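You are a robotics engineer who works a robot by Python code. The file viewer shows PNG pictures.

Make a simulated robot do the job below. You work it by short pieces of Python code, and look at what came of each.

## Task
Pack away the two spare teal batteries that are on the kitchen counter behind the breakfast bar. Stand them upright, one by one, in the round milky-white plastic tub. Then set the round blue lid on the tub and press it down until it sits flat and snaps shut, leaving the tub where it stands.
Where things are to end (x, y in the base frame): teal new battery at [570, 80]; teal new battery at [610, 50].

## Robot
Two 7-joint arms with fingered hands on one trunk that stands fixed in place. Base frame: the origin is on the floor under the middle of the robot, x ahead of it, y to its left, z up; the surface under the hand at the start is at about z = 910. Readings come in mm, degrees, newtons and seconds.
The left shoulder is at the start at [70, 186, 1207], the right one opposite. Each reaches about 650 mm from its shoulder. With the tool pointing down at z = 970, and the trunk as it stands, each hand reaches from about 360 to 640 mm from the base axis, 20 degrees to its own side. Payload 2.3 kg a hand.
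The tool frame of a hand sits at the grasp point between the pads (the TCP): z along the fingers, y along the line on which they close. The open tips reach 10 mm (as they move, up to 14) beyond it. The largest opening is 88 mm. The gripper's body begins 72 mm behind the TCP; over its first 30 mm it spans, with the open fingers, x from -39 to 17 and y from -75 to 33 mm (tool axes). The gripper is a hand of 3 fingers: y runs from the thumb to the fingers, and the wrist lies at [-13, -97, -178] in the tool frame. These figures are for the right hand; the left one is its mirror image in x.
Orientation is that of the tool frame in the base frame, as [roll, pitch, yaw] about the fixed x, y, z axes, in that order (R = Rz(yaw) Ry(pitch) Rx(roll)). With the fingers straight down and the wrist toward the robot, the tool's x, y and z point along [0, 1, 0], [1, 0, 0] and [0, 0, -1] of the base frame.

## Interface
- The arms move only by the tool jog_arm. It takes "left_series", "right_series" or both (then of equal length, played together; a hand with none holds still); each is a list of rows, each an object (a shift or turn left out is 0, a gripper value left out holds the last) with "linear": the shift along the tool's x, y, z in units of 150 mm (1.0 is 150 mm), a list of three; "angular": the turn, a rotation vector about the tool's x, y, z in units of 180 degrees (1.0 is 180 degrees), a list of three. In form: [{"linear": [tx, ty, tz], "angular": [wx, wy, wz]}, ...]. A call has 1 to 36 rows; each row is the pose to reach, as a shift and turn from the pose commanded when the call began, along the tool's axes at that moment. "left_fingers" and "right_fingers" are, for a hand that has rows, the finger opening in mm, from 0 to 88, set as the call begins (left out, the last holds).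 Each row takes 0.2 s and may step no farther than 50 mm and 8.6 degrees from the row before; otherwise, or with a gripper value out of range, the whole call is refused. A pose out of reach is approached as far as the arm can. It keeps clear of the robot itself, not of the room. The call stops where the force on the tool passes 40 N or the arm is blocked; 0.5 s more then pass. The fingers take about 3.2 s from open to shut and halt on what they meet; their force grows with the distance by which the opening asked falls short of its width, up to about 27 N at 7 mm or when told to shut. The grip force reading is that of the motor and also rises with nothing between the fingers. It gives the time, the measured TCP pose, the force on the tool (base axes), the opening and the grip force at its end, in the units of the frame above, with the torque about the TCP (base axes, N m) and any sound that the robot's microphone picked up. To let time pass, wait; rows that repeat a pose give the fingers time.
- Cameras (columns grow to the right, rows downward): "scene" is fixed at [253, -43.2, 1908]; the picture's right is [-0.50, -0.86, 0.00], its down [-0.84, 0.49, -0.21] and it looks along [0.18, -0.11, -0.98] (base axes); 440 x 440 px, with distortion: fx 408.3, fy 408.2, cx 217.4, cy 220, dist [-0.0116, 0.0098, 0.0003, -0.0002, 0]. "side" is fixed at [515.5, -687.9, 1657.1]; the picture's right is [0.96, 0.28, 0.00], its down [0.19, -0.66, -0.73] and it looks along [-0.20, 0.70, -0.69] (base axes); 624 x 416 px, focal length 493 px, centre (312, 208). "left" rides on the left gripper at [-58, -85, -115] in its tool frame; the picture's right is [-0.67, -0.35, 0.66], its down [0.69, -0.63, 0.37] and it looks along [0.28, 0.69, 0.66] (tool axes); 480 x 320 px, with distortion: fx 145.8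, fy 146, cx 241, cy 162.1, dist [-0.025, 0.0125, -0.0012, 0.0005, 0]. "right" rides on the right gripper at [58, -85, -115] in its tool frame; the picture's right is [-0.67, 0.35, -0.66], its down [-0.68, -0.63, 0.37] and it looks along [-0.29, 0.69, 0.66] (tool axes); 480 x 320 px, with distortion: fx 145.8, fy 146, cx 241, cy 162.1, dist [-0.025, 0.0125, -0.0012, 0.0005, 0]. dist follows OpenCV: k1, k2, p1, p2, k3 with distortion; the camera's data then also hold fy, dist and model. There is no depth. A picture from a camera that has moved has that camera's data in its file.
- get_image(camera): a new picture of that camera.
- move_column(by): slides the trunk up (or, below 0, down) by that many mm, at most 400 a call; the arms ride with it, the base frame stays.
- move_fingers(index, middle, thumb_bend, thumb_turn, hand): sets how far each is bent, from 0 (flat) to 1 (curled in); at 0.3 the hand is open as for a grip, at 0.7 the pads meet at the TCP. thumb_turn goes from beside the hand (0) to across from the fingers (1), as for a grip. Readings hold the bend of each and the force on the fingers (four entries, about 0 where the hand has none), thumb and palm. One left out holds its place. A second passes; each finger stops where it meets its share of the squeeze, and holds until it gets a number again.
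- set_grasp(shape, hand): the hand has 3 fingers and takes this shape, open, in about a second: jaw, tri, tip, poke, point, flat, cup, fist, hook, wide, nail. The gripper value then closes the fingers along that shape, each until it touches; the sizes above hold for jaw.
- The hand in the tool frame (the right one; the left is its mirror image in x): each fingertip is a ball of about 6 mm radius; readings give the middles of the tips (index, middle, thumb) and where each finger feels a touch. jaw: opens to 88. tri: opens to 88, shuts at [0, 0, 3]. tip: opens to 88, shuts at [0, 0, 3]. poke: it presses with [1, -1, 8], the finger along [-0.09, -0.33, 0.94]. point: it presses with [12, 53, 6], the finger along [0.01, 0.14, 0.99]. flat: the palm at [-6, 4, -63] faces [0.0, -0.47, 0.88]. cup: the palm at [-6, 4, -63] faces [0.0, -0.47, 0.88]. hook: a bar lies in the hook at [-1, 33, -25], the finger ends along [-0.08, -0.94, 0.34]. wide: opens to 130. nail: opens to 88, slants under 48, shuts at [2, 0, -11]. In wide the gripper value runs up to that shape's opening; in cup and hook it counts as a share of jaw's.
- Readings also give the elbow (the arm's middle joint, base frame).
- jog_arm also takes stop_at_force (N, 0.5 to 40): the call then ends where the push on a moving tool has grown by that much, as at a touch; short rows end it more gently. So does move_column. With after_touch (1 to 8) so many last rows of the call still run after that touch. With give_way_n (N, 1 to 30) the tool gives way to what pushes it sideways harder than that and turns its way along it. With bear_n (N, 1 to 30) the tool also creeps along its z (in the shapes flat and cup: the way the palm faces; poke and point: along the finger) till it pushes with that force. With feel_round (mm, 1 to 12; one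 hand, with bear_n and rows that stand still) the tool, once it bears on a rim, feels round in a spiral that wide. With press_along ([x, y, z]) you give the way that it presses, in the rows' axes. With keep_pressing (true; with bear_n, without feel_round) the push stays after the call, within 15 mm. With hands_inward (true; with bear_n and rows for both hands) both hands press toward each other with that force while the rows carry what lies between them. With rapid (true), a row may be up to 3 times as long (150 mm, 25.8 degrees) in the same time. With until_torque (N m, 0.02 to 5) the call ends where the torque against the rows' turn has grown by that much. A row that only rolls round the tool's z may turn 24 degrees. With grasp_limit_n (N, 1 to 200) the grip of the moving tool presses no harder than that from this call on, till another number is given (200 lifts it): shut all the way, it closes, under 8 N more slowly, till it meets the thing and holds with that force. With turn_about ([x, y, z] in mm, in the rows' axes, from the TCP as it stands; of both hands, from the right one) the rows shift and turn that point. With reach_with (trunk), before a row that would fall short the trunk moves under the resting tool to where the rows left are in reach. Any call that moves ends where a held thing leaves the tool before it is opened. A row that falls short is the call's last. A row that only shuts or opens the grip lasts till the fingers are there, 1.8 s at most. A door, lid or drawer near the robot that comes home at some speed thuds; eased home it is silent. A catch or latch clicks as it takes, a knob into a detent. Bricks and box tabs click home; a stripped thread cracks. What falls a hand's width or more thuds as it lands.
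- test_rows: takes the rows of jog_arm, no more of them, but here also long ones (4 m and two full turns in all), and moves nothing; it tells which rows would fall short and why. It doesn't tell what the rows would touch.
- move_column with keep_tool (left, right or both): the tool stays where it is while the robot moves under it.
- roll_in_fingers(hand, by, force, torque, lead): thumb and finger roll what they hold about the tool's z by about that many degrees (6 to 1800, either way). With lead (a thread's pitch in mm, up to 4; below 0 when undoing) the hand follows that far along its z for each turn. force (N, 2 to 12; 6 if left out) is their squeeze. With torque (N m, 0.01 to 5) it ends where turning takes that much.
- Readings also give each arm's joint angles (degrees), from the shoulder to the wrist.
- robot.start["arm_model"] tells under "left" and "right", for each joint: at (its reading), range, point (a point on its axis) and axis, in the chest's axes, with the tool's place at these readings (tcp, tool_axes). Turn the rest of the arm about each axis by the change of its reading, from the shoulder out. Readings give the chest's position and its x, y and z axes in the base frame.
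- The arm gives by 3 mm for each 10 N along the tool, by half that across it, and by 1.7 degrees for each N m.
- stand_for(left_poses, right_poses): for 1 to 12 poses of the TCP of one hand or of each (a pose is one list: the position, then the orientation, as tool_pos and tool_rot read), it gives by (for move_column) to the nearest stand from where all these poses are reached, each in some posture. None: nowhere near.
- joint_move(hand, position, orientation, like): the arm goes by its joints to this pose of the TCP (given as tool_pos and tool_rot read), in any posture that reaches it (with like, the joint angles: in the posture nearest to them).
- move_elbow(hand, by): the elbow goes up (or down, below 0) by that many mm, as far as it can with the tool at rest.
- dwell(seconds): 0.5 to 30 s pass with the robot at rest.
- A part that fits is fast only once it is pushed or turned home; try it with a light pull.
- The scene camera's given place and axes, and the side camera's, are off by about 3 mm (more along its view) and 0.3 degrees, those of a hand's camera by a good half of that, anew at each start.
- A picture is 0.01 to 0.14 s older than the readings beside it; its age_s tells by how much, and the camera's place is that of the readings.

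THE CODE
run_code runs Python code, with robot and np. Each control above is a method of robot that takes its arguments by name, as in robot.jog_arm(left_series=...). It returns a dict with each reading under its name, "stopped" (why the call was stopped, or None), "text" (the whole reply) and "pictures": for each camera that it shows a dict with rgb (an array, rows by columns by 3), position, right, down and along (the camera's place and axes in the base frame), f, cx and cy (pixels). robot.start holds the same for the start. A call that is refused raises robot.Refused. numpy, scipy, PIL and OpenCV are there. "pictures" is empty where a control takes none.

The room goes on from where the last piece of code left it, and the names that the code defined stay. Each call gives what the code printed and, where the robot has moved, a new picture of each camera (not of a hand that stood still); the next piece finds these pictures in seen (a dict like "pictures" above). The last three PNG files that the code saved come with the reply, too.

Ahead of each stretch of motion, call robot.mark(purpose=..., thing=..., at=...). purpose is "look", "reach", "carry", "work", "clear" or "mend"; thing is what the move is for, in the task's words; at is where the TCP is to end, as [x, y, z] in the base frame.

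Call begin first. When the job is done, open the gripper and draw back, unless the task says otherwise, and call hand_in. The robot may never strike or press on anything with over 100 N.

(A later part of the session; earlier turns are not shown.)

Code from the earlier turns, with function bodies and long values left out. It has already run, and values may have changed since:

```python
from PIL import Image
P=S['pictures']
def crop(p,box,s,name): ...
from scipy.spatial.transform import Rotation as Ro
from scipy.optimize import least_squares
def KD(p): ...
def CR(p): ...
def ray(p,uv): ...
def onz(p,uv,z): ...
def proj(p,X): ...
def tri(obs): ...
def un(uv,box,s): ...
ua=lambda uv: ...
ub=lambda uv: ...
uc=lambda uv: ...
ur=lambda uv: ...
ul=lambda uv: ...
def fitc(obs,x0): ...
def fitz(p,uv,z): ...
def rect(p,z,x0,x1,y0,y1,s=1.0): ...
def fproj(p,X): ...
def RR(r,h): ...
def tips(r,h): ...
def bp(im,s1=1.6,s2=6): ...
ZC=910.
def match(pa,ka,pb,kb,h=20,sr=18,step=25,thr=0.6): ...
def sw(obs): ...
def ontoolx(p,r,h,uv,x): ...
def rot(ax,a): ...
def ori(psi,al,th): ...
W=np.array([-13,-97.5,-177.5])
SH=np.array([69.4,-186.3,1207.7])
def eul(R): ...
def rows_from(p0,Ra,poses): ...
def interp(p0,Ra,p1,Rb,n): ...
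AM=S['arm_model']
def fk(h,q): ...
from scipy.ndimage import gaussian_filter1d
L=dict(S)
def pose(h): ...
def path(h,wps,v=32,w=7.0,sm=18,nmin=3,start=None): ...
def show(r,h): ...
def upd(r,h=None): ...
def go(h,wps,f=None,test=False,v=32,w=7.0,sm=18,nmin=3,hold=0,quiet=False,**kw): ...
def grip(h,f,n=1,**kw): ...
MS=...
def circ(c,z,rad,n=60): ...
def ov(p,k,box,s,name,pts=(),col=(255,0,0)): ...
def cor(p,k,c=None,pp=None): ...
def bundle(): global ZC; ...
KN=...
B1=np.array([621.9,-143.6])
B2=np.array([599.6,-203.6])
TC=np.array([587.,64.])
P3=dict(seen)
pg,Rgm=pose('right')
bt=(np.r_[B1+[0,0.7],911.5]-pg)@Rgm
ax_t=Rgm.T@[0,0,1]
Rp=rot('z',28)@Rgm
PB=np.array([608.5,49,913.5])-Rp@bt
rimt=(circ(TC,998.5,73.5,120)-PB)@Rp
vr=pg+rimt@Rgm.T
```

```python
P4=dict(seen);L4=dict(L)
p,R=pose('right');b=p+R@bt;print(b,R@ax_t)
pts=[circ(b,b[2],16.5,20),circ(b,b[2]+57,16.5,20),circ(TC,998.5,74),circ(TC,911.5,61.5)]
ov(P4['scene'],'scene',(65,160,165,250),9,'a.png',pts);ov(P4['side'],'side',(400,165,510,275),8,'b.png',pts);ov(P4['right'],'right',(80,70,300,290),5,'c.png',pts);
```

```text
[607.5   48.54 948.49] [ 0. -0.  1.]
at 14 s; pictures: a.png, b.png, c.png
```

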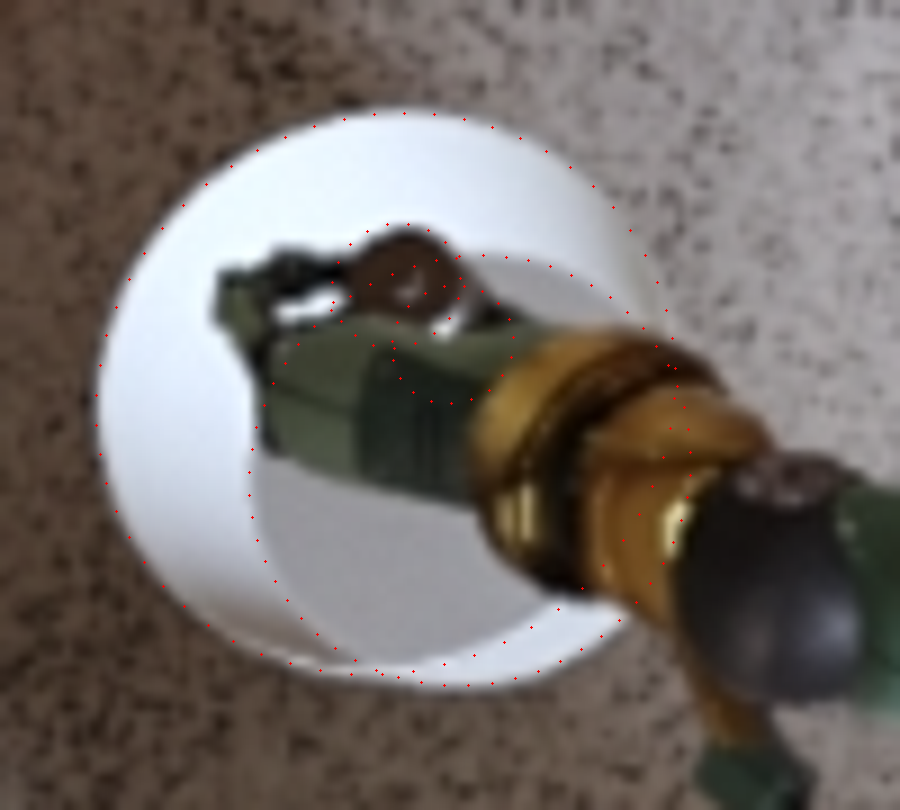

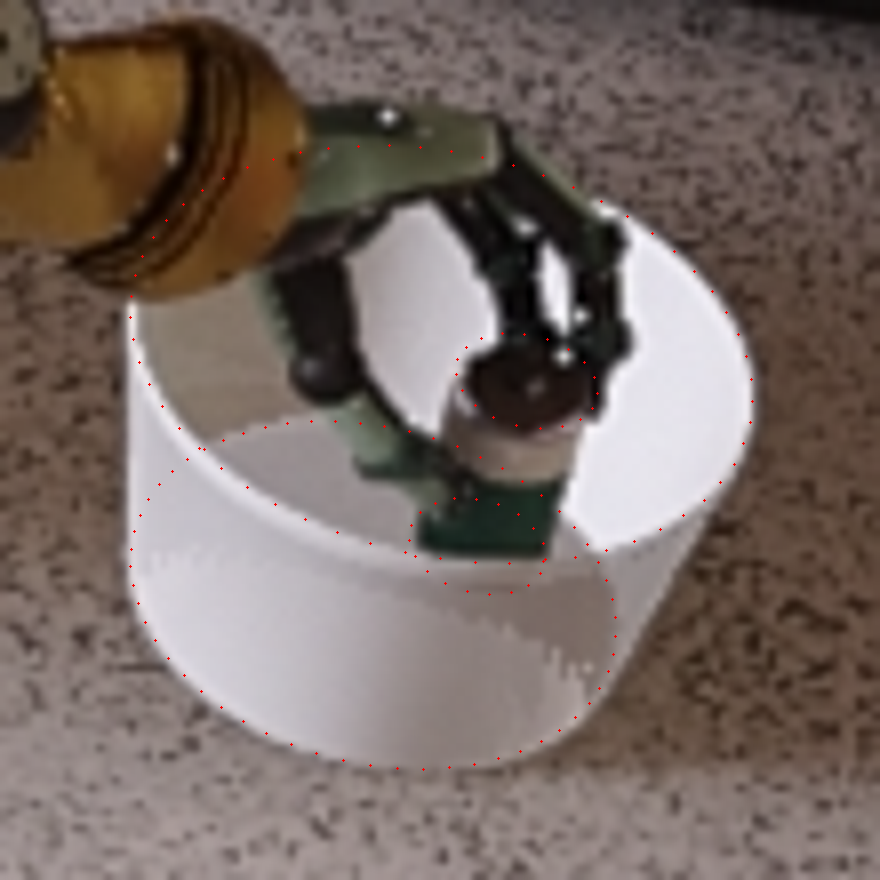

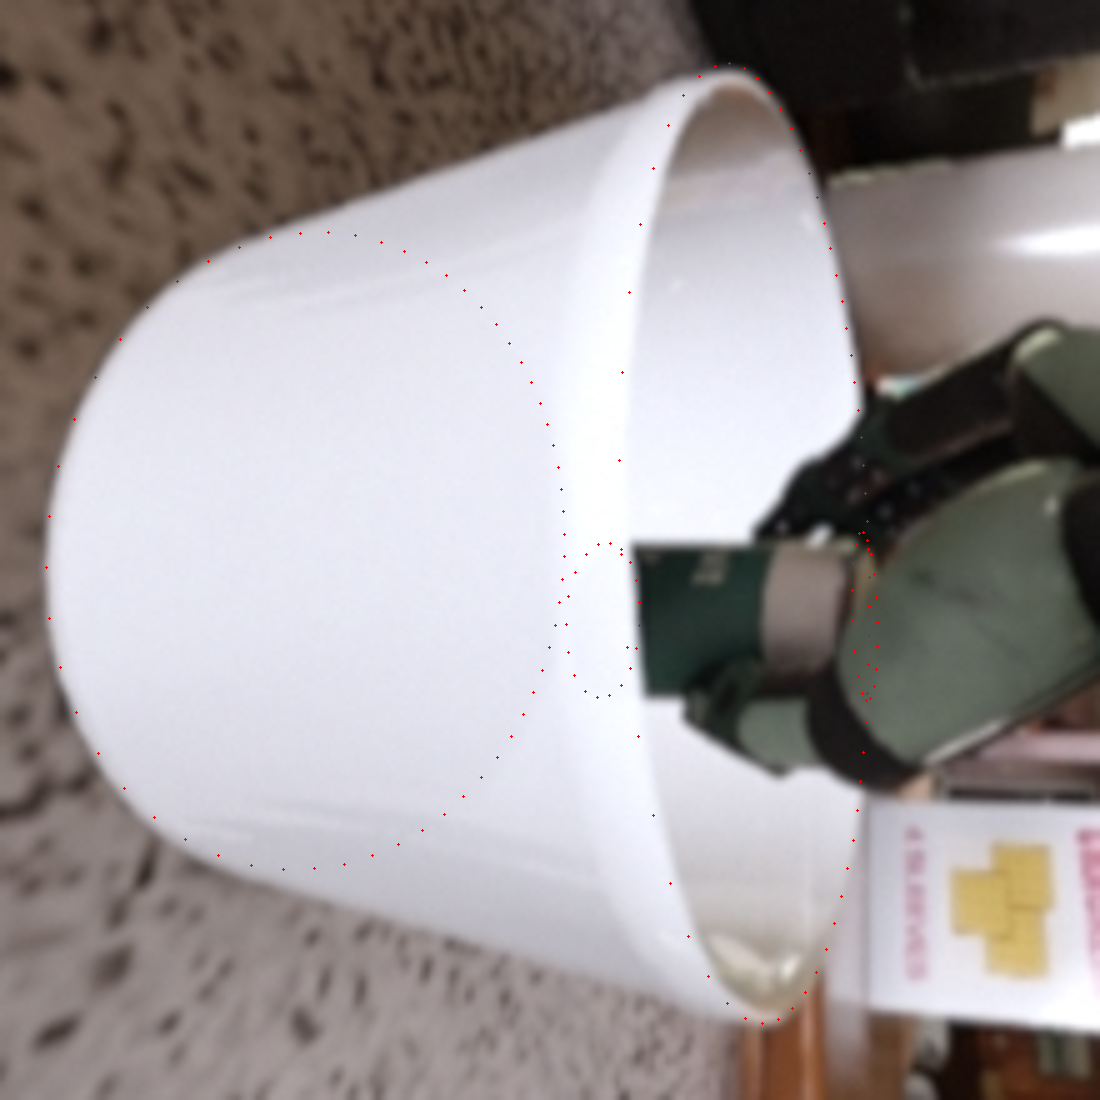

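```python
def rel(h,ds,f=None,quiet=False,**kw):
    p,R=pose(h);a={h+'_series':rows_from(p,R,[(p+np.array(d,float),R) for d in ds])}
    if f is not None:a[h+'_fingers']=f
    return upd(robot.jog_arm(**a,**kw),None if quiet else h)
zs=[5,10,15,20,25,29,32,34,35.5,37,38.5,40]
r=rel('right',[[1.5*min(1,z/20),1*min(1,z/20),-z] for z in zs],stop_at_force=2.5)
p,R=pose('right');print(p+R@bt)
```

```text
t 16.9 stopped stopped in row 10 (right hand): the force on the tool changed by as much as was asked; the commanded pose now lies on the row's line, as far along as the tool got
   right_tool_pos [606.9, 52.9, 952.3]
   right_tool_rot [164.4, 33.2, 137.8]
   right_force [-0.2, -0.3, -0.3]
   right_wrist_torque [-0.07, 0.01, 0.06]
   right_grip_width 26.6
   right_grip_force 12.1
   right_shape jaw
   right_bend [0.6, 0.58, 0.58, 1.0]
   right_finger forces [6.6, 4.6, 0.0, 0.1, 11.0, 0.0]
   right_fingertips [[5.7, 16.4, 2.9], [-8.6, 19.6, 2.3], [-1.1, -21.9, 2.3]]
   right_touch [[2.9, 12.7, 3.8], [-9.5, 15.3, 2.6], [-0.9, -18.1, 3.3]]
   right_joint angles [97.4, -7.3, 59.0, 43.0, -106.9, -23.0, 14.2]
   right_elbow [292.4, -138.8, 1128.8]
   chest position [5.7, 1.5, 1112.0]
   stopped in row 10 (right hand) the force on the tool changed by as much as was asked; the commanded pose now lies on the row's line, as far along as the tool got
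[609.08  49.33 915.09]
at 17 s; pictures: scene, right, side
```

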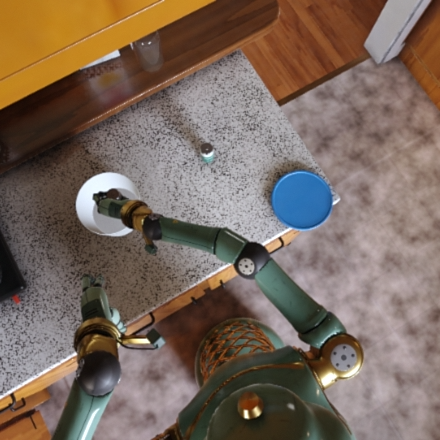

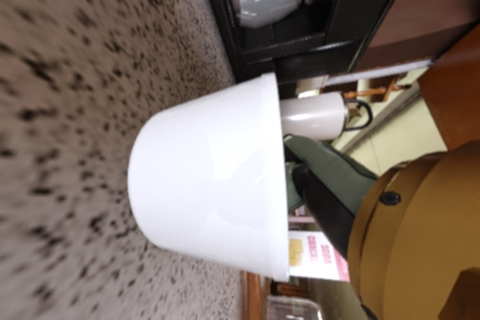

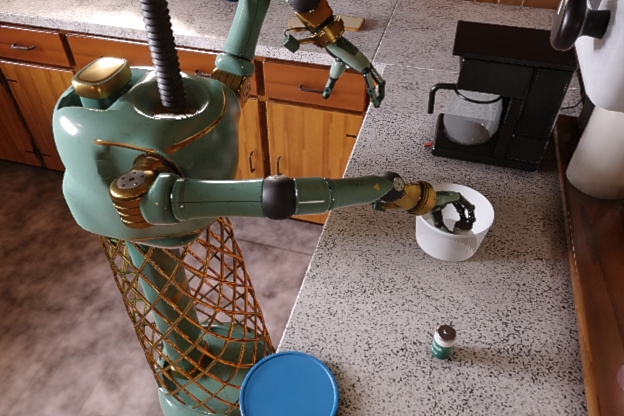

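```python
P5=dict(seen);L5=dict(L)
p,R=pose('right')
robot.mark(purpose='clear',thing='first teal battery',at=[float(p[0]-3),float(p[1]),1030.])
r=grip('right',52,1)
r=go('right',[(p+[0,0,35],R),(np.array([p[0]-4,p[1]-3,1032]),R)],v=25,quiet=True)
Rg=ori(22,15,0); g=np.array([-1.3,-0.5,2.8])
G2=np.r_[B2,951]-Rg@g
robot.mark(purpose='reach',thing='second teal battery',at=[float(x) for x in G2])
r=go('right',[(np.array([599,-60,1038]),ori(40,14,-17)),(G2+[0,0,75],Rg),(G2+[0,0,45],Rg)],f=60)
```

```text
t 18.2 stopped None
   right_tool_pos [606.9, 52.7, 952.0]
   right_tool_rot [164.4, 33.2, 137.8]
   right_force [-0.1, -0.3, -0.3]
   right_mean force [0.04, -0.18, 0.22]
   right_wrist_torque [-0.02, 0.02, 0.01]
   right_grip_width 50.9
   right_grip_force 0.1
   right_shape jaw
   right_bend [0.47, 0.47, 0.48, 1.0]
   right_finger forces [0.0, 0.0, 0.0, 0.0, 0.1, 0.0]
   right_fingertips [[5.1, 31.3, 2.7], [-9.7, 31.5, 2.5], [-0.2, -32.4, 1.5]]
   right_joint angles [97.4, -7.1, 58.9, 43.2, -107.2, -22.9, 14.5]
   right_elbow [294.3, -138.9, 1127.5]
   chest position [5.7, 1.9, 1112.0]
t 23.7 stopped None
   right_tool_pos [597.0, -201.2, 997.7]
   right_tool_rot [164.8, -0.1, 112.2]
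   right_force [0.0, 0.0, -0.7]
   right_wrist_torque [0.0, 0.0, -0.01]
   right_grip_width 58.6
   right_grip_force 0.1
   right_shape jaw
   right_bend [0.43, 0.43, 0.44, 0.99]
   right_finger forces [0.0, 0.1, 0.0, 0.0, 0.0, 0.0]
   right_fingertips [[5.1, 35.3, 3.0], [-8.6, 35.4, 2.6], [-0.3, -37.0, 1.8]]
   right_joint angles [103.2, 38.5, 73.1, 58.8, -72.1, -35.8, -6.0]
   right_elbow [261.2, -309.8, 1149.1]
   chest position [4.8, -0.7, 1111.7]
at 24 s; pictures: scene, right, side
```

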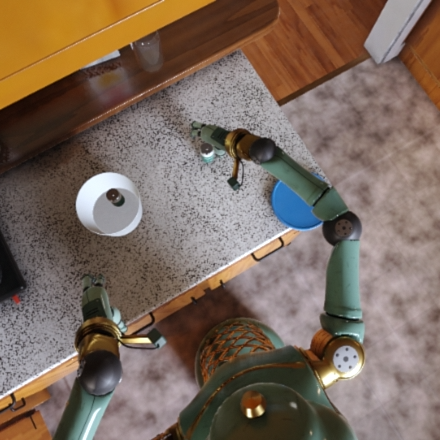

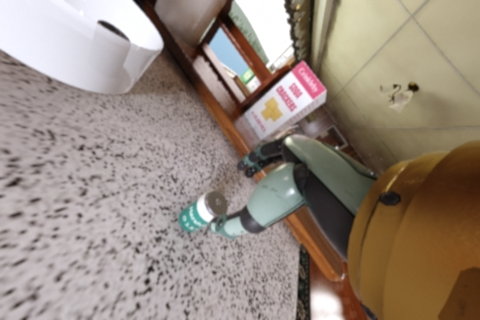

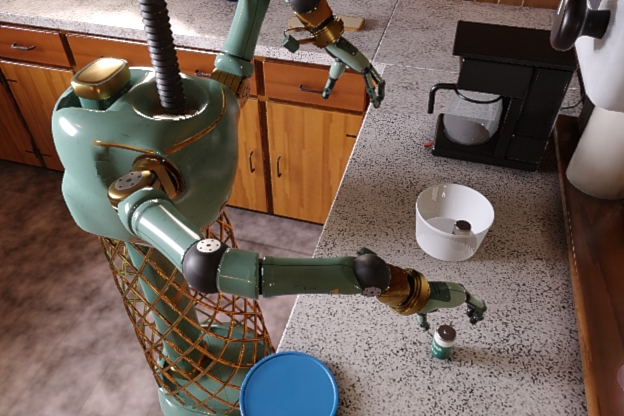

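```python
P6=dict(seen);L6=dict(L)
pts=[circ(B2,968,16.,20),circ(B2,911.5,16.,20),circ((609,49.3),971.5,16.,20),circ(TC,998.5,74),circ(TC,911.5,61.5),tips(L,'right')]
ov(P6['scene'],'scene',(70,120,240,245),7,'a.png',pts);ov(P6['side'],'side',(380,175,510,370),6,'b.png',pts);ov(P6['right'],'right',(160,140,280,250),8,'c.png',pts);
print(G2)
```

```text
[ 598.89 -202.49  953.83]
at 24 s; pictures: a.png, b.png, c.png
```

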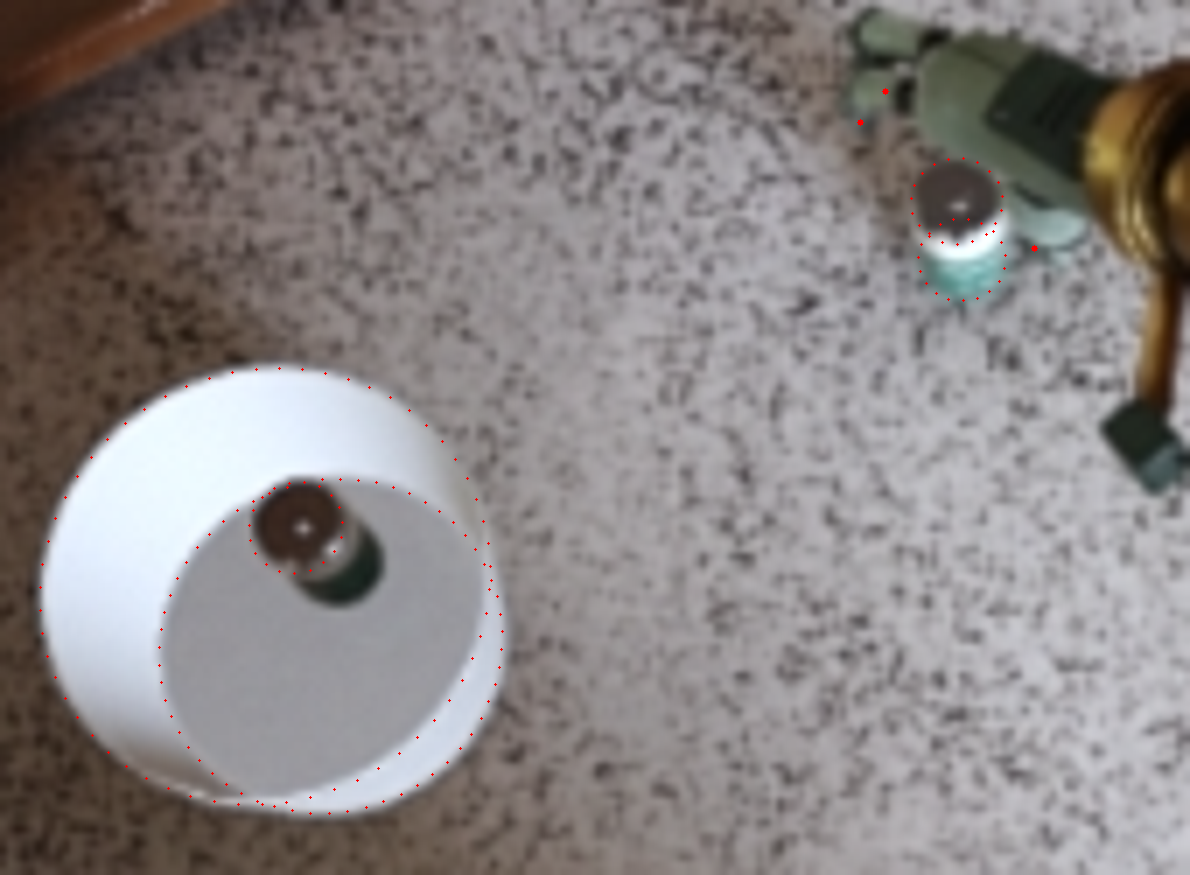

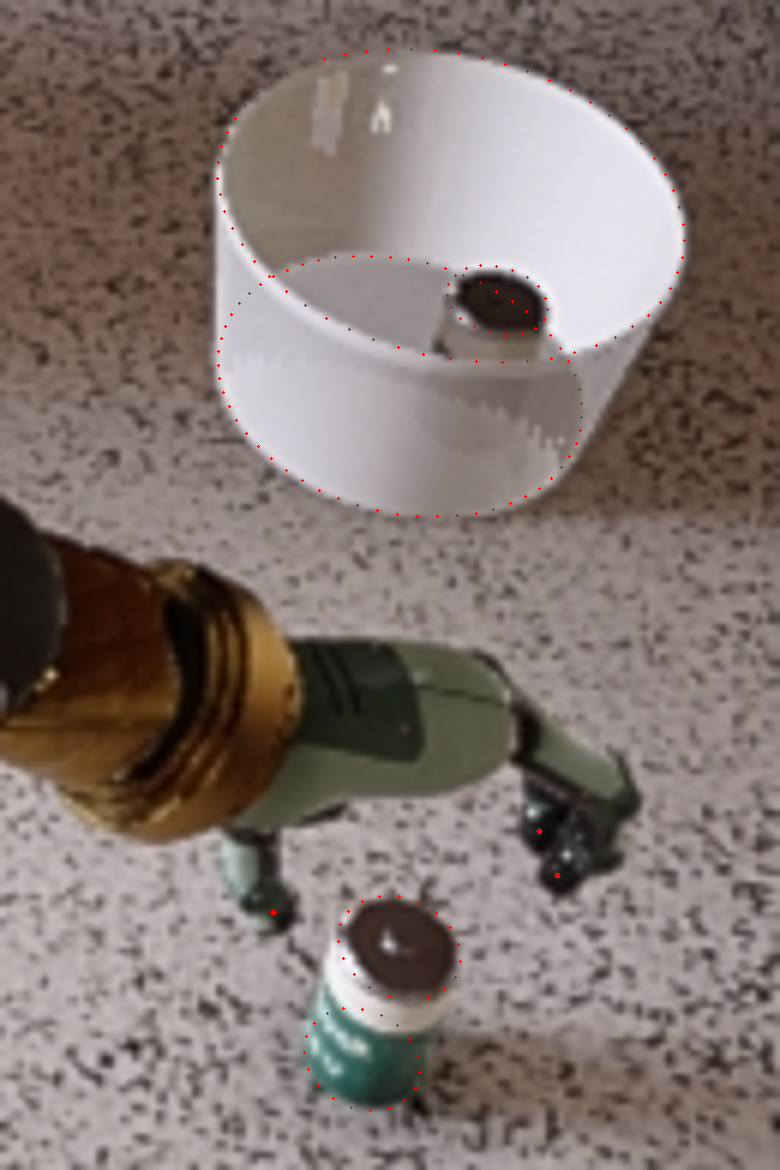

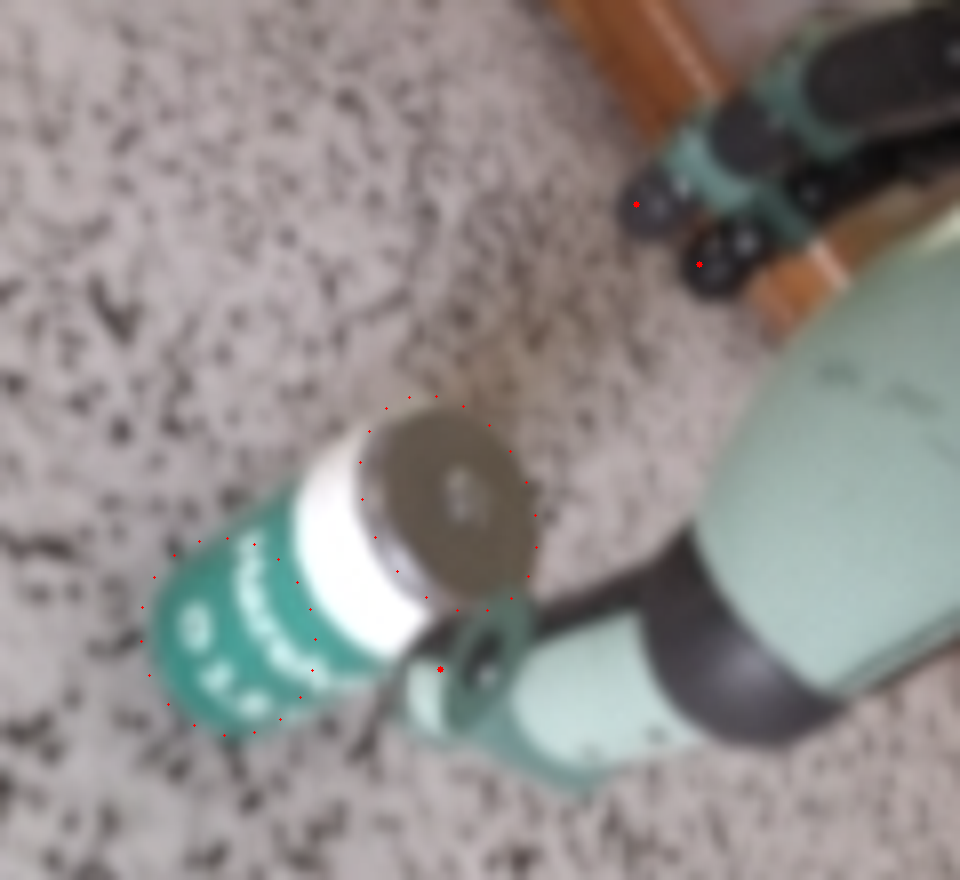

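```python
r=go('right',[(G2,Rg)],v=22,quiet=True)
print((tips(L,'right')-np.r_[B2,0])@rot('z',22))
r=grip('right',0,1,grasp_limit_n=12)
print((tips(L,'right')-np.r_[B2,0])@rot('z',22))
```

```text
[[ 36.09   4.09 961.96]
 [ 36.01  -9.61 962.32]
 [-34.09  -0.88 944.38]]
t 27.3 stopped None
   right_tool_pos [600.3, -203.5, 956.2]
   right_tool_rot [165.1, -0.2, 111.7]
   right_force [-0.9, 0.2, 0.5]
   right_mean force [0.04, -0.01, 0.1]
   right_wrist_torque [-0.04, 0.08, -0.01]
   right_grip_width 26.3
   right_grip_force 8.7
   right_shape jaw
   right_bend [0.59, 0.6, 0.56, 1.0]
   right_finger forces [5.7, 2.2, 0.1, 0.1, 7.9, 0.0]
   right_fingertips [[4.9, 17.8, 3.6], [-8.7, 16.5, 2.5], [0.1, -22.1, 3.3]]
   right_touch [[3.9, 15.4, 2.2], [-7.7, 12.0, 2.1], [-0.2, -17.2, 4.3]]
   right_joint angles [97.4, 37.6, 71.8, 57.1, -71.1, -30.0, -8.2]
   right_elbow [264.3, -307.2, 1130.3]
   chest position [4.6, -0.8, 1111.7]
[[ 18.84   4.63 957.32]
 [ 17.23  -8.96 958.  ]
 [-19.82   0.07 947.33]]
at 27 s; pictures: scene, right, side
```

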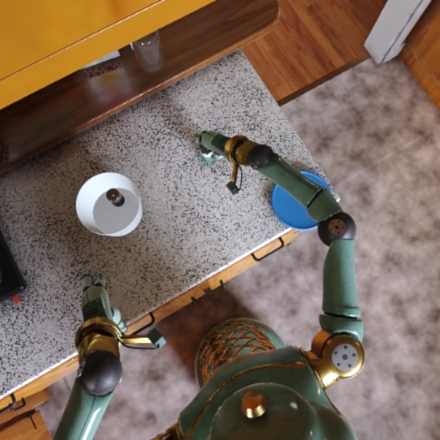

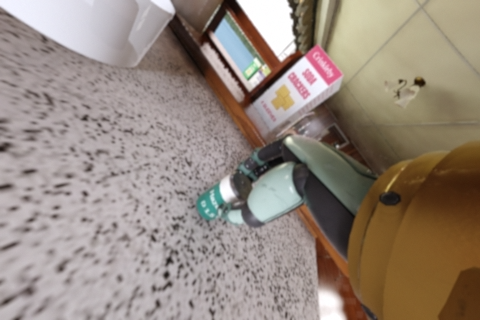

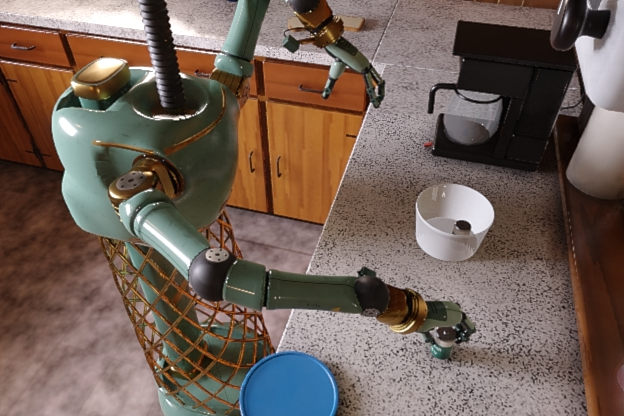

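```python
P7=dict(seen);L7=dict(L)
pg,Rgm=pose('right')
bt=(np.r_[B2+[0,-0.7],911.5]-pg)@Rgm; ax_t=Rgm.T@[0,0,1]
Rp=rot('z',14.5)@Rgm; Rm=rot('z',8)@Rgm
PA=np.array([570.5,79.5,915])-Rp@bt
wp=[(np.r_[pg[:2]+[-5,8],1062],Rgm),(np.array([568,72,1062]),Rm),(PA+[0,0,32],Rp)]
for p,R in path('right',wp,32,7,14): print(p,round(np.linalg.norm(p+R@W-(SH-[0,0,95]))),round(np.linalg.norm(p[:2]-TC)),round((p+R@bt)[2]))
robot.mark(purpose='carry',thing='second teal battery',at=[float(x) for x in PA])
r=go('right',wp,v=32,sm=14)
```

```text
[ 599.8  -202.7   966.75] 413 267 922
[ 598.8  -201.11  987.85] 413 265 943
[ 597.31 -198.71 1019.5 ] 414 263 975
[ 595.72 -194.7  1049.41] 416 259 1005
[ 593.15 -174.3  1061.58] 414 238 1017
[ 589.94 -143.03 1062.  ] 409 207 1017
[ 586.71 -111.37 1062.  ] 407 175 1017
[ 583.48  -79.72 1062.  ] 406 144 1017
[ 580.25  -48.06 1062.  ] 408 112 1017
[ 577.02  -16.41 1062.  ] 412 81 1017
[ 573.79   15.25 1062.  ] 418 51 1017
[ 570.59   46.73 1061.8 ] 426 24 1017
[ 568.7    70.25 1052.48] 432 19 1008
[ 569.63   76.61 1023.54] 432 21 979
[ 570.53   79.17 1002.32] 433 22 958
[570.98  80.45 991.7 ] 434 23 947
t 31.7 stopped None
   right_tool_pos [570.3, 81.2, 989.3]
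   right_tool_rot [165.0, -0.1, 126.3]
   right_force [0.0, 0.9, -1.3]
   right_wrist_torque [0.02, -0.01, 0.0]
   right_grip_width 25.4
   right_grip_force 11.9
   right_shape jaw
   right_bend [0.59, 0.6, 0.57, 1.0]
   right_finger forces [7.7, 3.0, 0.0, 0.0, 10.8, 0.0]
   right_fingertips [[4.9, 17.8, 3.6], [-9.9, 16.4, 2.9], [-0.4, -21.5, 2.1]]
   right_touch [[5.1, 14.9, 2.4], [-7.7, 12.2, 1.9], [0.7, -18.2, 3.1]]
   right_joint angles [100.8, -4.6, 71.6, 42.1, -79.6, -34.1, 14.0]
   right_elbow [296.9, -147.3, 1142.5]
   chest position [6.3, 1.8, 1111.3]
at 32 s; pictures: scene, right, side
```

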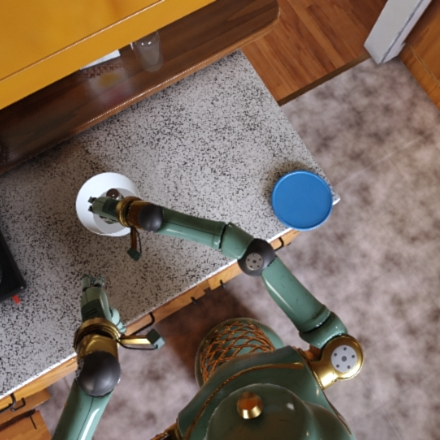

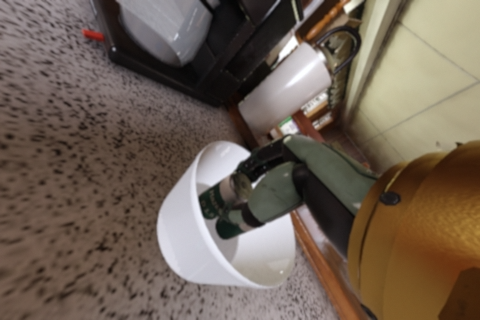

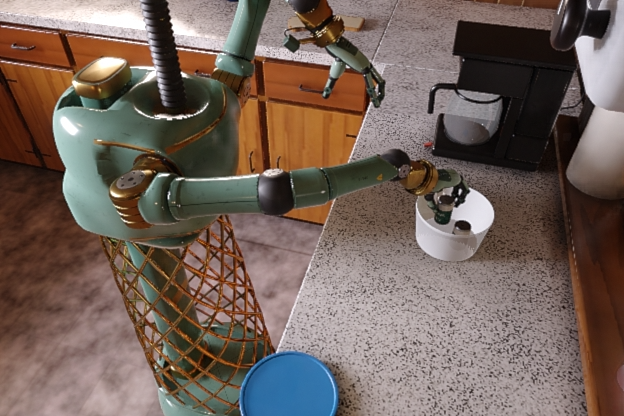

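```python
P8=dict(seen);L8=dict(L)
p,R=pose('right');b=p+R@bt;print(b,R@ax_t)
pts=[circ(b,b[2],16.,20),circ(b,b[2]+57,16.,20),circ(TC,998.5,74),circ(TC,911.5,61.5),(p+R@[1,-37,-43.5])[None]]
ov(P8['side'],'side',(400,160,510,270),8,'b.png',pts);ov(P8['right'],'right',(150,130,310,300),6,'c.png',pts);
m=p+R@[1,-37,-43.5];print(m,np.linalg.norm(m[:2]-TC))
```

```text
[569.93  80.23 944.6 ] [-0.  0.  1.]
[ 531.86   54.14 1021.74] 56.01066212715873
at 32 s; pictures: b.png, c.png
```

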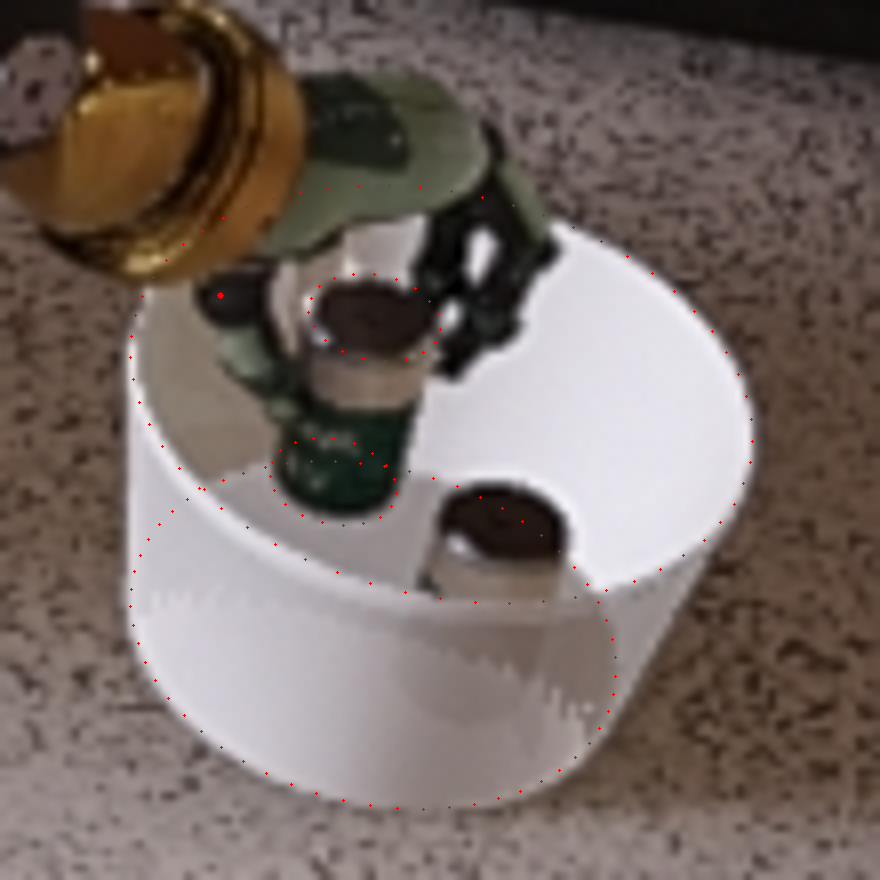

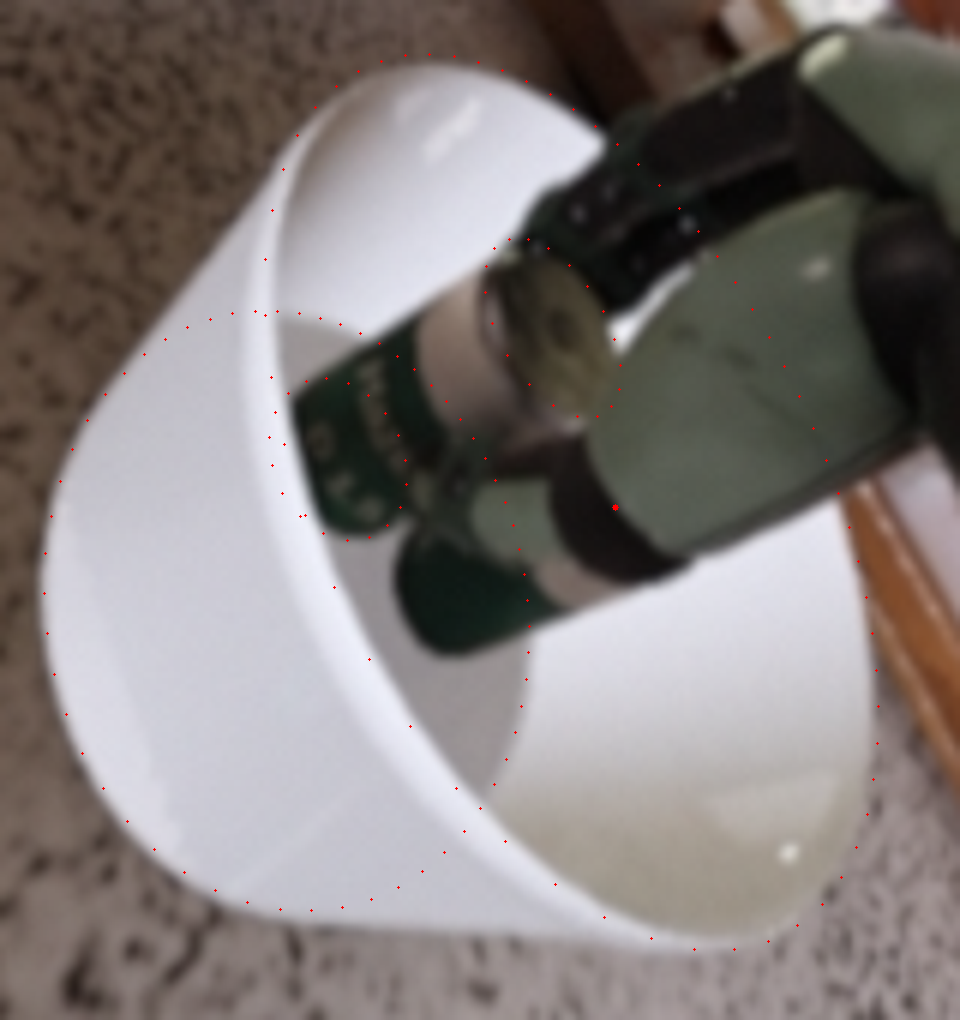

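```python
zs=[5,10,15,20,24,27,28.5,30,31.5,33,34.5]
r=rel('right',[[1.0*min(1,z/15),-0.3*min(1,z/15),-z] for z in zs],stop_at_force=2.5)
p,R=pose('right');print(p+R@bt)
```

```text
t 34.3 stopped stopped in row 11 (right hand): the force on the tool changed by as much as was asked; the commanded pose now lies on the row's line, as far along as the tool got
   right_tool_pos [571.3, 79.8, 958.5]
   right_tool_rot [165.3, -0.2, 126.4]
   right_force [-0.6, 0.0, 1.0]
   right_wrist_torque [-0.06, 0.04, -0.02]
   right_grip_width 25.5
   right_grip_force 11.8
   right_shape jaw
   right_bend [0.59, 0.6, 0.58, 1.0]
   right_finger forces [7.9, 3.9, 0.0, 0.1, 11.3, 0.1]
   right_fingertips [[4.9, 17.8, 3.6], [-9.3, 16.7, 2.9], [-0.4, -21.5, 2.1]]
   right_touch [[3.9, 15.1, 2.9], [-8.4, 12.4, 2.9], [-0.4, -17.1, 3.1]]
   right_joint angles [97.6, -4.9, 68.6, 42.3, -80.7, -30.0, 15.5]
   right_elbow [296.7, -144.6, 1131.7]
   chest position [6.0, 1.7, 1111.3]
   stopped in row 11 (right hand) the force on the tool changed by as much as was asked; the commanded pose now lies on the row's line, as far along as the tool got
[570.7   78.76 913.8 ]
at 34 s; pictures: scene, right, side
```

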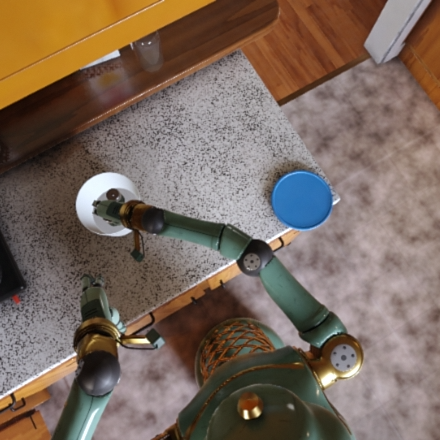

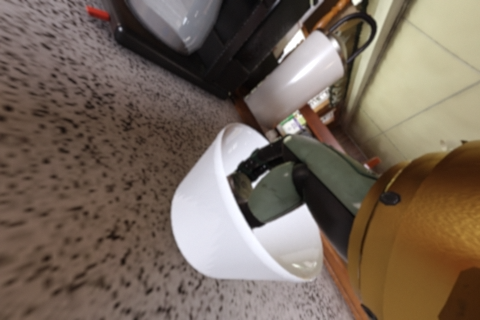

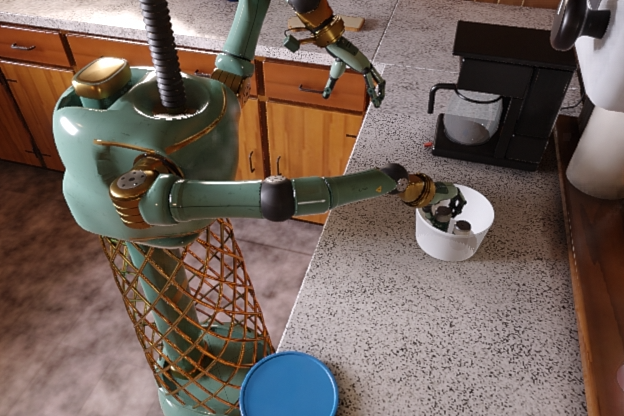

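```python
P9=dict(seen);L9=dict(L)
p,R=pose('right')
robot.mark(purpose='clear',thing='second teal battery',at=[568.,72.,1035.])
r=grip('right',47,1)
r=go('right',[(p+[0,0,38],R),(np.array([568,72,1035]),rot('z',-5)@R)],v=25,sm=10)
```

```text
t 35.6 stopped None
   right_tool_pos [571.4, 79.9, 958.3]
   right_tool_rot [165.3, -0.2, 126.3]
   right_force [0.8, 0.1, 0.6]
   right_mean force [0.13, 0.08, 0.0]
   right_wrist_torque [-0.02, -0.01, -0.03]
   right_grip_width 46.3
   right_grip_force 0.1
   right_shape jaw
   right_bend [0.49, 0.49, 0.49, 1.0]
   right_finger forces [0.1, 0.0, 0.0, 0.0, 0.1, 0.0]
   right_fingertips [[5.0, 29.5, 4.4], [-8.8, 29.1, 3.2], [0.4, -30.6, 2.6]]
   right_joint angles [97.5, -4.9, 68.5, 42.3, -80.8, -29.9, 15.6]
   right_elbow [296.7, -144.6, 1131.7]
   chest position [5.9, 1.8, 1111.3]
t 37.5 stopped None
   right_tool_pos [566.7, 71.4, 1035.6]
   right_tool_rot [165.3, -0.2, 121.4]
   right_force [-0.4, -0.1, 0.6]
   right_wrist_torque [0.01, -0.03, 0.03]
   right_grip_width 46.4
   right_grip_force 0.1
   right_shape jaw
   right_bend [0.49, 0.49, 0.49, 1.0]
   right_finger forces [0.0, 0.0, 0.0, 0.1, 0.0, 0.0]
   right_fingertips [[5.0, 29.5, 4.4], [-8.8, 29.1, 3.2], [0.4, -30.6, 2.6]]
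   right_joint angles [109.8, -4.1, 68.1, 45.3, -77.1, -38.5, 22.3]
   right_elbow [283.8, -147.3, 1181.2]
   chest position [5.9, 1.9, 1111.3]
at 37 s; pictures: scene, right, side
```

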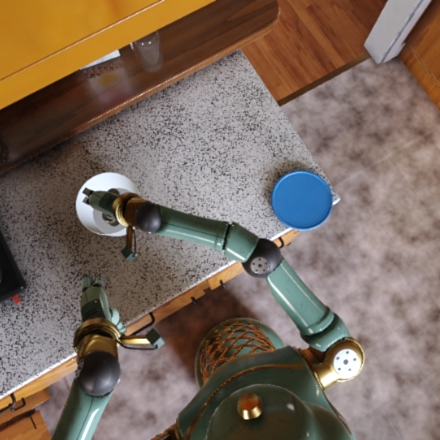

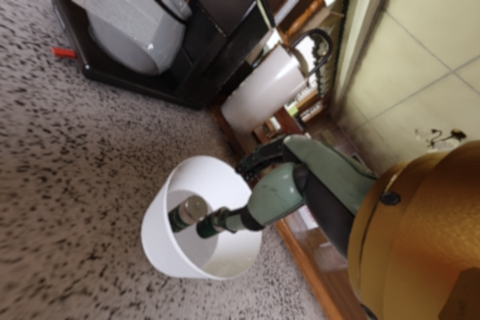

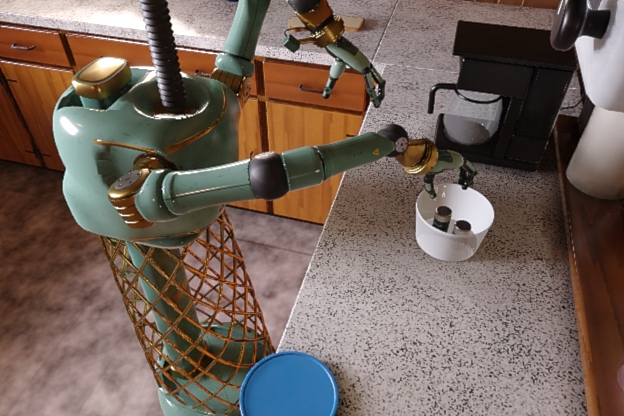

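```python
P10=dict(seen);L10=dict(L)
for PP_ in (P6,P8,P10,P4):
    MS+= [match(P['scene'],'scene',PP_['right'],'right'),match(P['side'],'side',PP_['right'],'right')]
KN+=[(P6['side'],'side',un([(559,876),(273,913)],(380,175),6),tips(L6,'right')[1:],1.0)]
bundle()
from scipy.ndimage import map_coordinates
def edge_pts(p,k,c,z,rad,feat,n=120,w=4,minc=25):
    q=cor(p,k);C=circ(c,z,rad,n+1)[:-1];u=fproj(q,C);u2=fproj(q,circ(c,z,rad,n+1)[1:]);u0=np.roll(u,1,0)
    F=feat(p['rgb'].astype(float));o=[];cen=fproj(q,[[*c,z]])[0]
    for i in range(n):
        t=u2[i]-u0[i];nn=np.array([t[1],-t[0]]);nn/=np.linalg.norm(nn)
        if nn@(u[i]-cen)<0:nn=-nn
        s=np.arange(-w,w+.01,.1);xy=u[i]+s[:,None]*nn
        if xy.min()<1 or xy[:,0].max()>F.shape[1]-2 or xy[:,1].max()>F.shape[0]-2: continue
        v=map_coordinates(F,[xy[:,1],xy[:,0]],order=1);d=-np.gradient(gaussian_filter1d(v,6));j=d.argmax()
        if j<10 or j>len(s)-11 or v[max(j-18,0)]-v[min(j+18,len(s)-1)]<minc: continue
        o.append(xy[j])
    return np.array(o)
blue=lambda a:a[...,2]-a[...,0]
LC=np.array([379.6,-351.])
def rfitz(p,uv,z):
    X=onz(p,uv,z)[:,:2]
    s=least_squares(lambda x:np.linalg.norm(X-x[:2],axis=1)-x[2],[*X.mean(0),70],loss='cauchy',f_scale=.7); return s.x,np.median(abs(s.fun)),len(X)
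for p,k in [(P10['scene'],'scene'),(P10['side'],'side'),(P['right'],'right')]:
    e=edge_pts(p,k,LC,919,77,blue,minc=45)
    for z in (916,920,924): print(k,z,rfitz(cor(p,k),e,z))
ims=[rect(cor(p,k),ZC,280,480,-470,-230,2.5) for p,k in [(P10['scene'],'scene'),(P10['side'],'side'),(P['right'],'right'),(P['left'],'left')]]
for im in ims:
    for x in (300,320,340): im[int((480-x)*2.5),::6]=(255,0,0)
Image.fromarray(np.vstack([np.hstack(ims[:2]),np.hstack(ims[2:])])).save('a.png')
crop(P['right'],(100,180,260,290),8,'b.png')
def ik(h,p,R,zc,q0,w=0.0):
    rg=np.array(AM[h]['range']);ch=np.array([7,-1,zc])
    def f(q):
        t,Rt,_=fk(h,q);return np.r_[t+ch-p,200*Ro.from_matrix(Rt@R.T).as_rotvec(),w*(q-q0)]
    s=least_squares(f,np.clip(q0,rg[:,0]+.1,rg[:,1]-.1),bounds=(rg[:,0],rg[:,1]),max_nfev=60)
    return s.x,np.linalg.norm(s.fun[:6]),fk(h,s.x)[2][3]+ch
RS=np.array([[0,-1,0],[0,0,-1],[1,0,0.]]).T
rng=np.random.default_rng(0);rg=np.array(AM['right']['range'])
for nm,p,R in [('pick',[316,-351,917],RS),('place',[513,27,1005],rot('z',27)@RS)]:
    o=[]
    for i in range(25):
        q,e,el=ik('right',np.array(p),R,1260,rng.uniform(rg[:,0],rg[:,1]))
        if e<.5:o.append(np.r_[q,el])
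    o=np.array(o);print(nm);print(o[o[:,0].argsort()].round())
```

```text
scene right 95 [ 0.02 -1.19]
side right 82 [ 0.17 -1.13]
scene right 27 [ 0.29 -0.96]
side right 14 [ 0.73 -0.5 ]
scene right 40 [-0.3  -1.75]
side right 25 [-0.05 -1.82]
scene right 22 [ 0.96 -0.03]
side right 5 [ 0.8 -0.8]
{'scene': array([-2.28,  2.38,  3.47, -0.11,  0.43,  0.08]), 'side': array([-0.92, -2.02,  2.4 , -0.09, -0.  , -0.04]), 'right': array([ 0.85, -0.58,  1.23, -0.04, -0.03, -0.09]), 'left': array([ 1.04, -0.52,  1.18, -0.03, -0.07,  0.  ])} [array([-0.35,  0.24,  0.2 ,  0.05, -0.08,  0.03]), array([-0.73,  0.38,  0.27, -0.02, -0.08, -0.01]), array([ 0.67,  0.21,  0.62,  0.11,  0.02, -0.03]), array([ 0.98, -0.5 , -0.17,  0.01,  0.06,  0.01]), array([-0.17,  0.04, -0.2 , -0.04,  0.03, -0.05]), array([ 0.57, -0.38, -1.25, -0.02, -0.03,  0.01]), array([-0.44, -0.38,  0.87, -0.06,  0.  , -0.03]), array([-0.09,  0.15, -0.14, -0.04,  0.04,  0.03])] [-0.42] 911.2373777031273 sd z 0.8419826787267509 med res 0.1925666218651932
scene 916 (array([ 379.7 , -350.83,   77.42]), np.float64(0.36105233622436117), 120)
scene 920 (array([ 379.18, -349.57,   77.11]), np.float64(0.35981895091580895), 120)
scene 924 (array([ 378.67, -348.31,   76.79]), np.float64(0.358585924144208), 120)
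side 916 (array([ 379.  , -349.21,   77.44]), np.float64(0.42802162163044244), 74)
side 920 (array([ 379.72, -351.02,   77.03]), np.float64(0.425600231806321), 74)
side 924 (array([ 380.45, -352.84,   76.61]), np.float64(0.42317900031017786), 74)
right 916 (array([ 379.98, -351.1 ,   77.91]), np.float64(0.653002722159215), 101)
right 920 (array([ 378.58, -348.82,   77.09]), np.float64(0.648630890753509), 101)
right 924 (array([ 377.18, -346.54,   76.27]), np.float64(0.6441088678986802), 101)
pick
[[ -33.   78.  144.  108.  -62.   36.  135.   56. -407. 1197.]
 [ -11.  -14. -118.  108.   52.   69.  -72.   43. -150. 1035.]
 [   0.   82.  106.  108.  -61.   43.  141.   80. -409. 1206.]
 [   6.   82.   99.  108.  119.  -44.  -39.   83. -409. 1207.]
 [  33.   82.   69.  108.  -61.   48.  144.   97. -409. 1210.]
 [  41.   81.   61.  108.  -60.   49.  145.  101. -409. 1211.]
 [  46.   81.   55.  108.  120.  -50.  -34.  105. -409. 1212.]
 [  51.   -6.  -49.  108.    5.  104. -130.  244. -178. 1106.]
 [  73.   27.  -19.  108.  -31.   94. -172.  260. -296. 1183.]
 [  74.   27.  -19.  108.  -31.   94. -172.  260. -297. 1183.]
 [  74.   28.  -19.  108.  148.  -94.    7.  259. -299. 1184.]
 [  79.   46.   -7.  108.  -44.   81.  172.  225. -351. 1208.]
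 [ 129.  123.   -1.  108.  129.  -16.  -74.   -9. -377. 1162.]
 [ 130.  129.    3.  108.  -37.   12.   87.  -22. -364. 1151.]
 [ 131.  139.   10.  108. -164.   -9. -154.  -40. -338. 1130.]
 [ 131.  140.   10.  108. -163.  -10. -155.  -40. -338. 1130.]
 [ 132.  142.   12.  108. -149.  -11. -171.  -43. -330. 1124.]
 [ 132.  143.   13.  108.   33.   11.    6.  -44. -328. 1123.]
 [ 138.  106.  -24.  108.  -62.   32.  131.   41. -403. 1191.]]
place
[[  34.    9.  127.   88.    7.   55.   32.  212. -203. 1077.]
 [  50.   17.  103.   88.   11.   52.   56.  251. -230. 1120.]
 [  58.   18.   93.   88.   12.   50.   66.  265. -234. 1142.]
 [  67.   17.   81.   88.   13.   48.   77.  279. -232. 1168.]
 [  72.   16.   74.   88.   14.   47.   85.  286. -228. 1184.]
 [  72.   16.   73.   88.   14.   47.   85.  287. -228. 1185.]
 [  76.   15.   68.   88.   14.   46.   91.  292. -224. 1197.]
 [  85.   10.   55.   88.   14.   43.  106.  300. -207. 1227.]
 [  90.    6.   47.   88.   13.   41.  115.  303. -193. 1245.]
 [  90.    5.   46.   88.   13.   41.  117.  303. -191. 1247.]]
at 37 s; pictures: a.png, b.png
```

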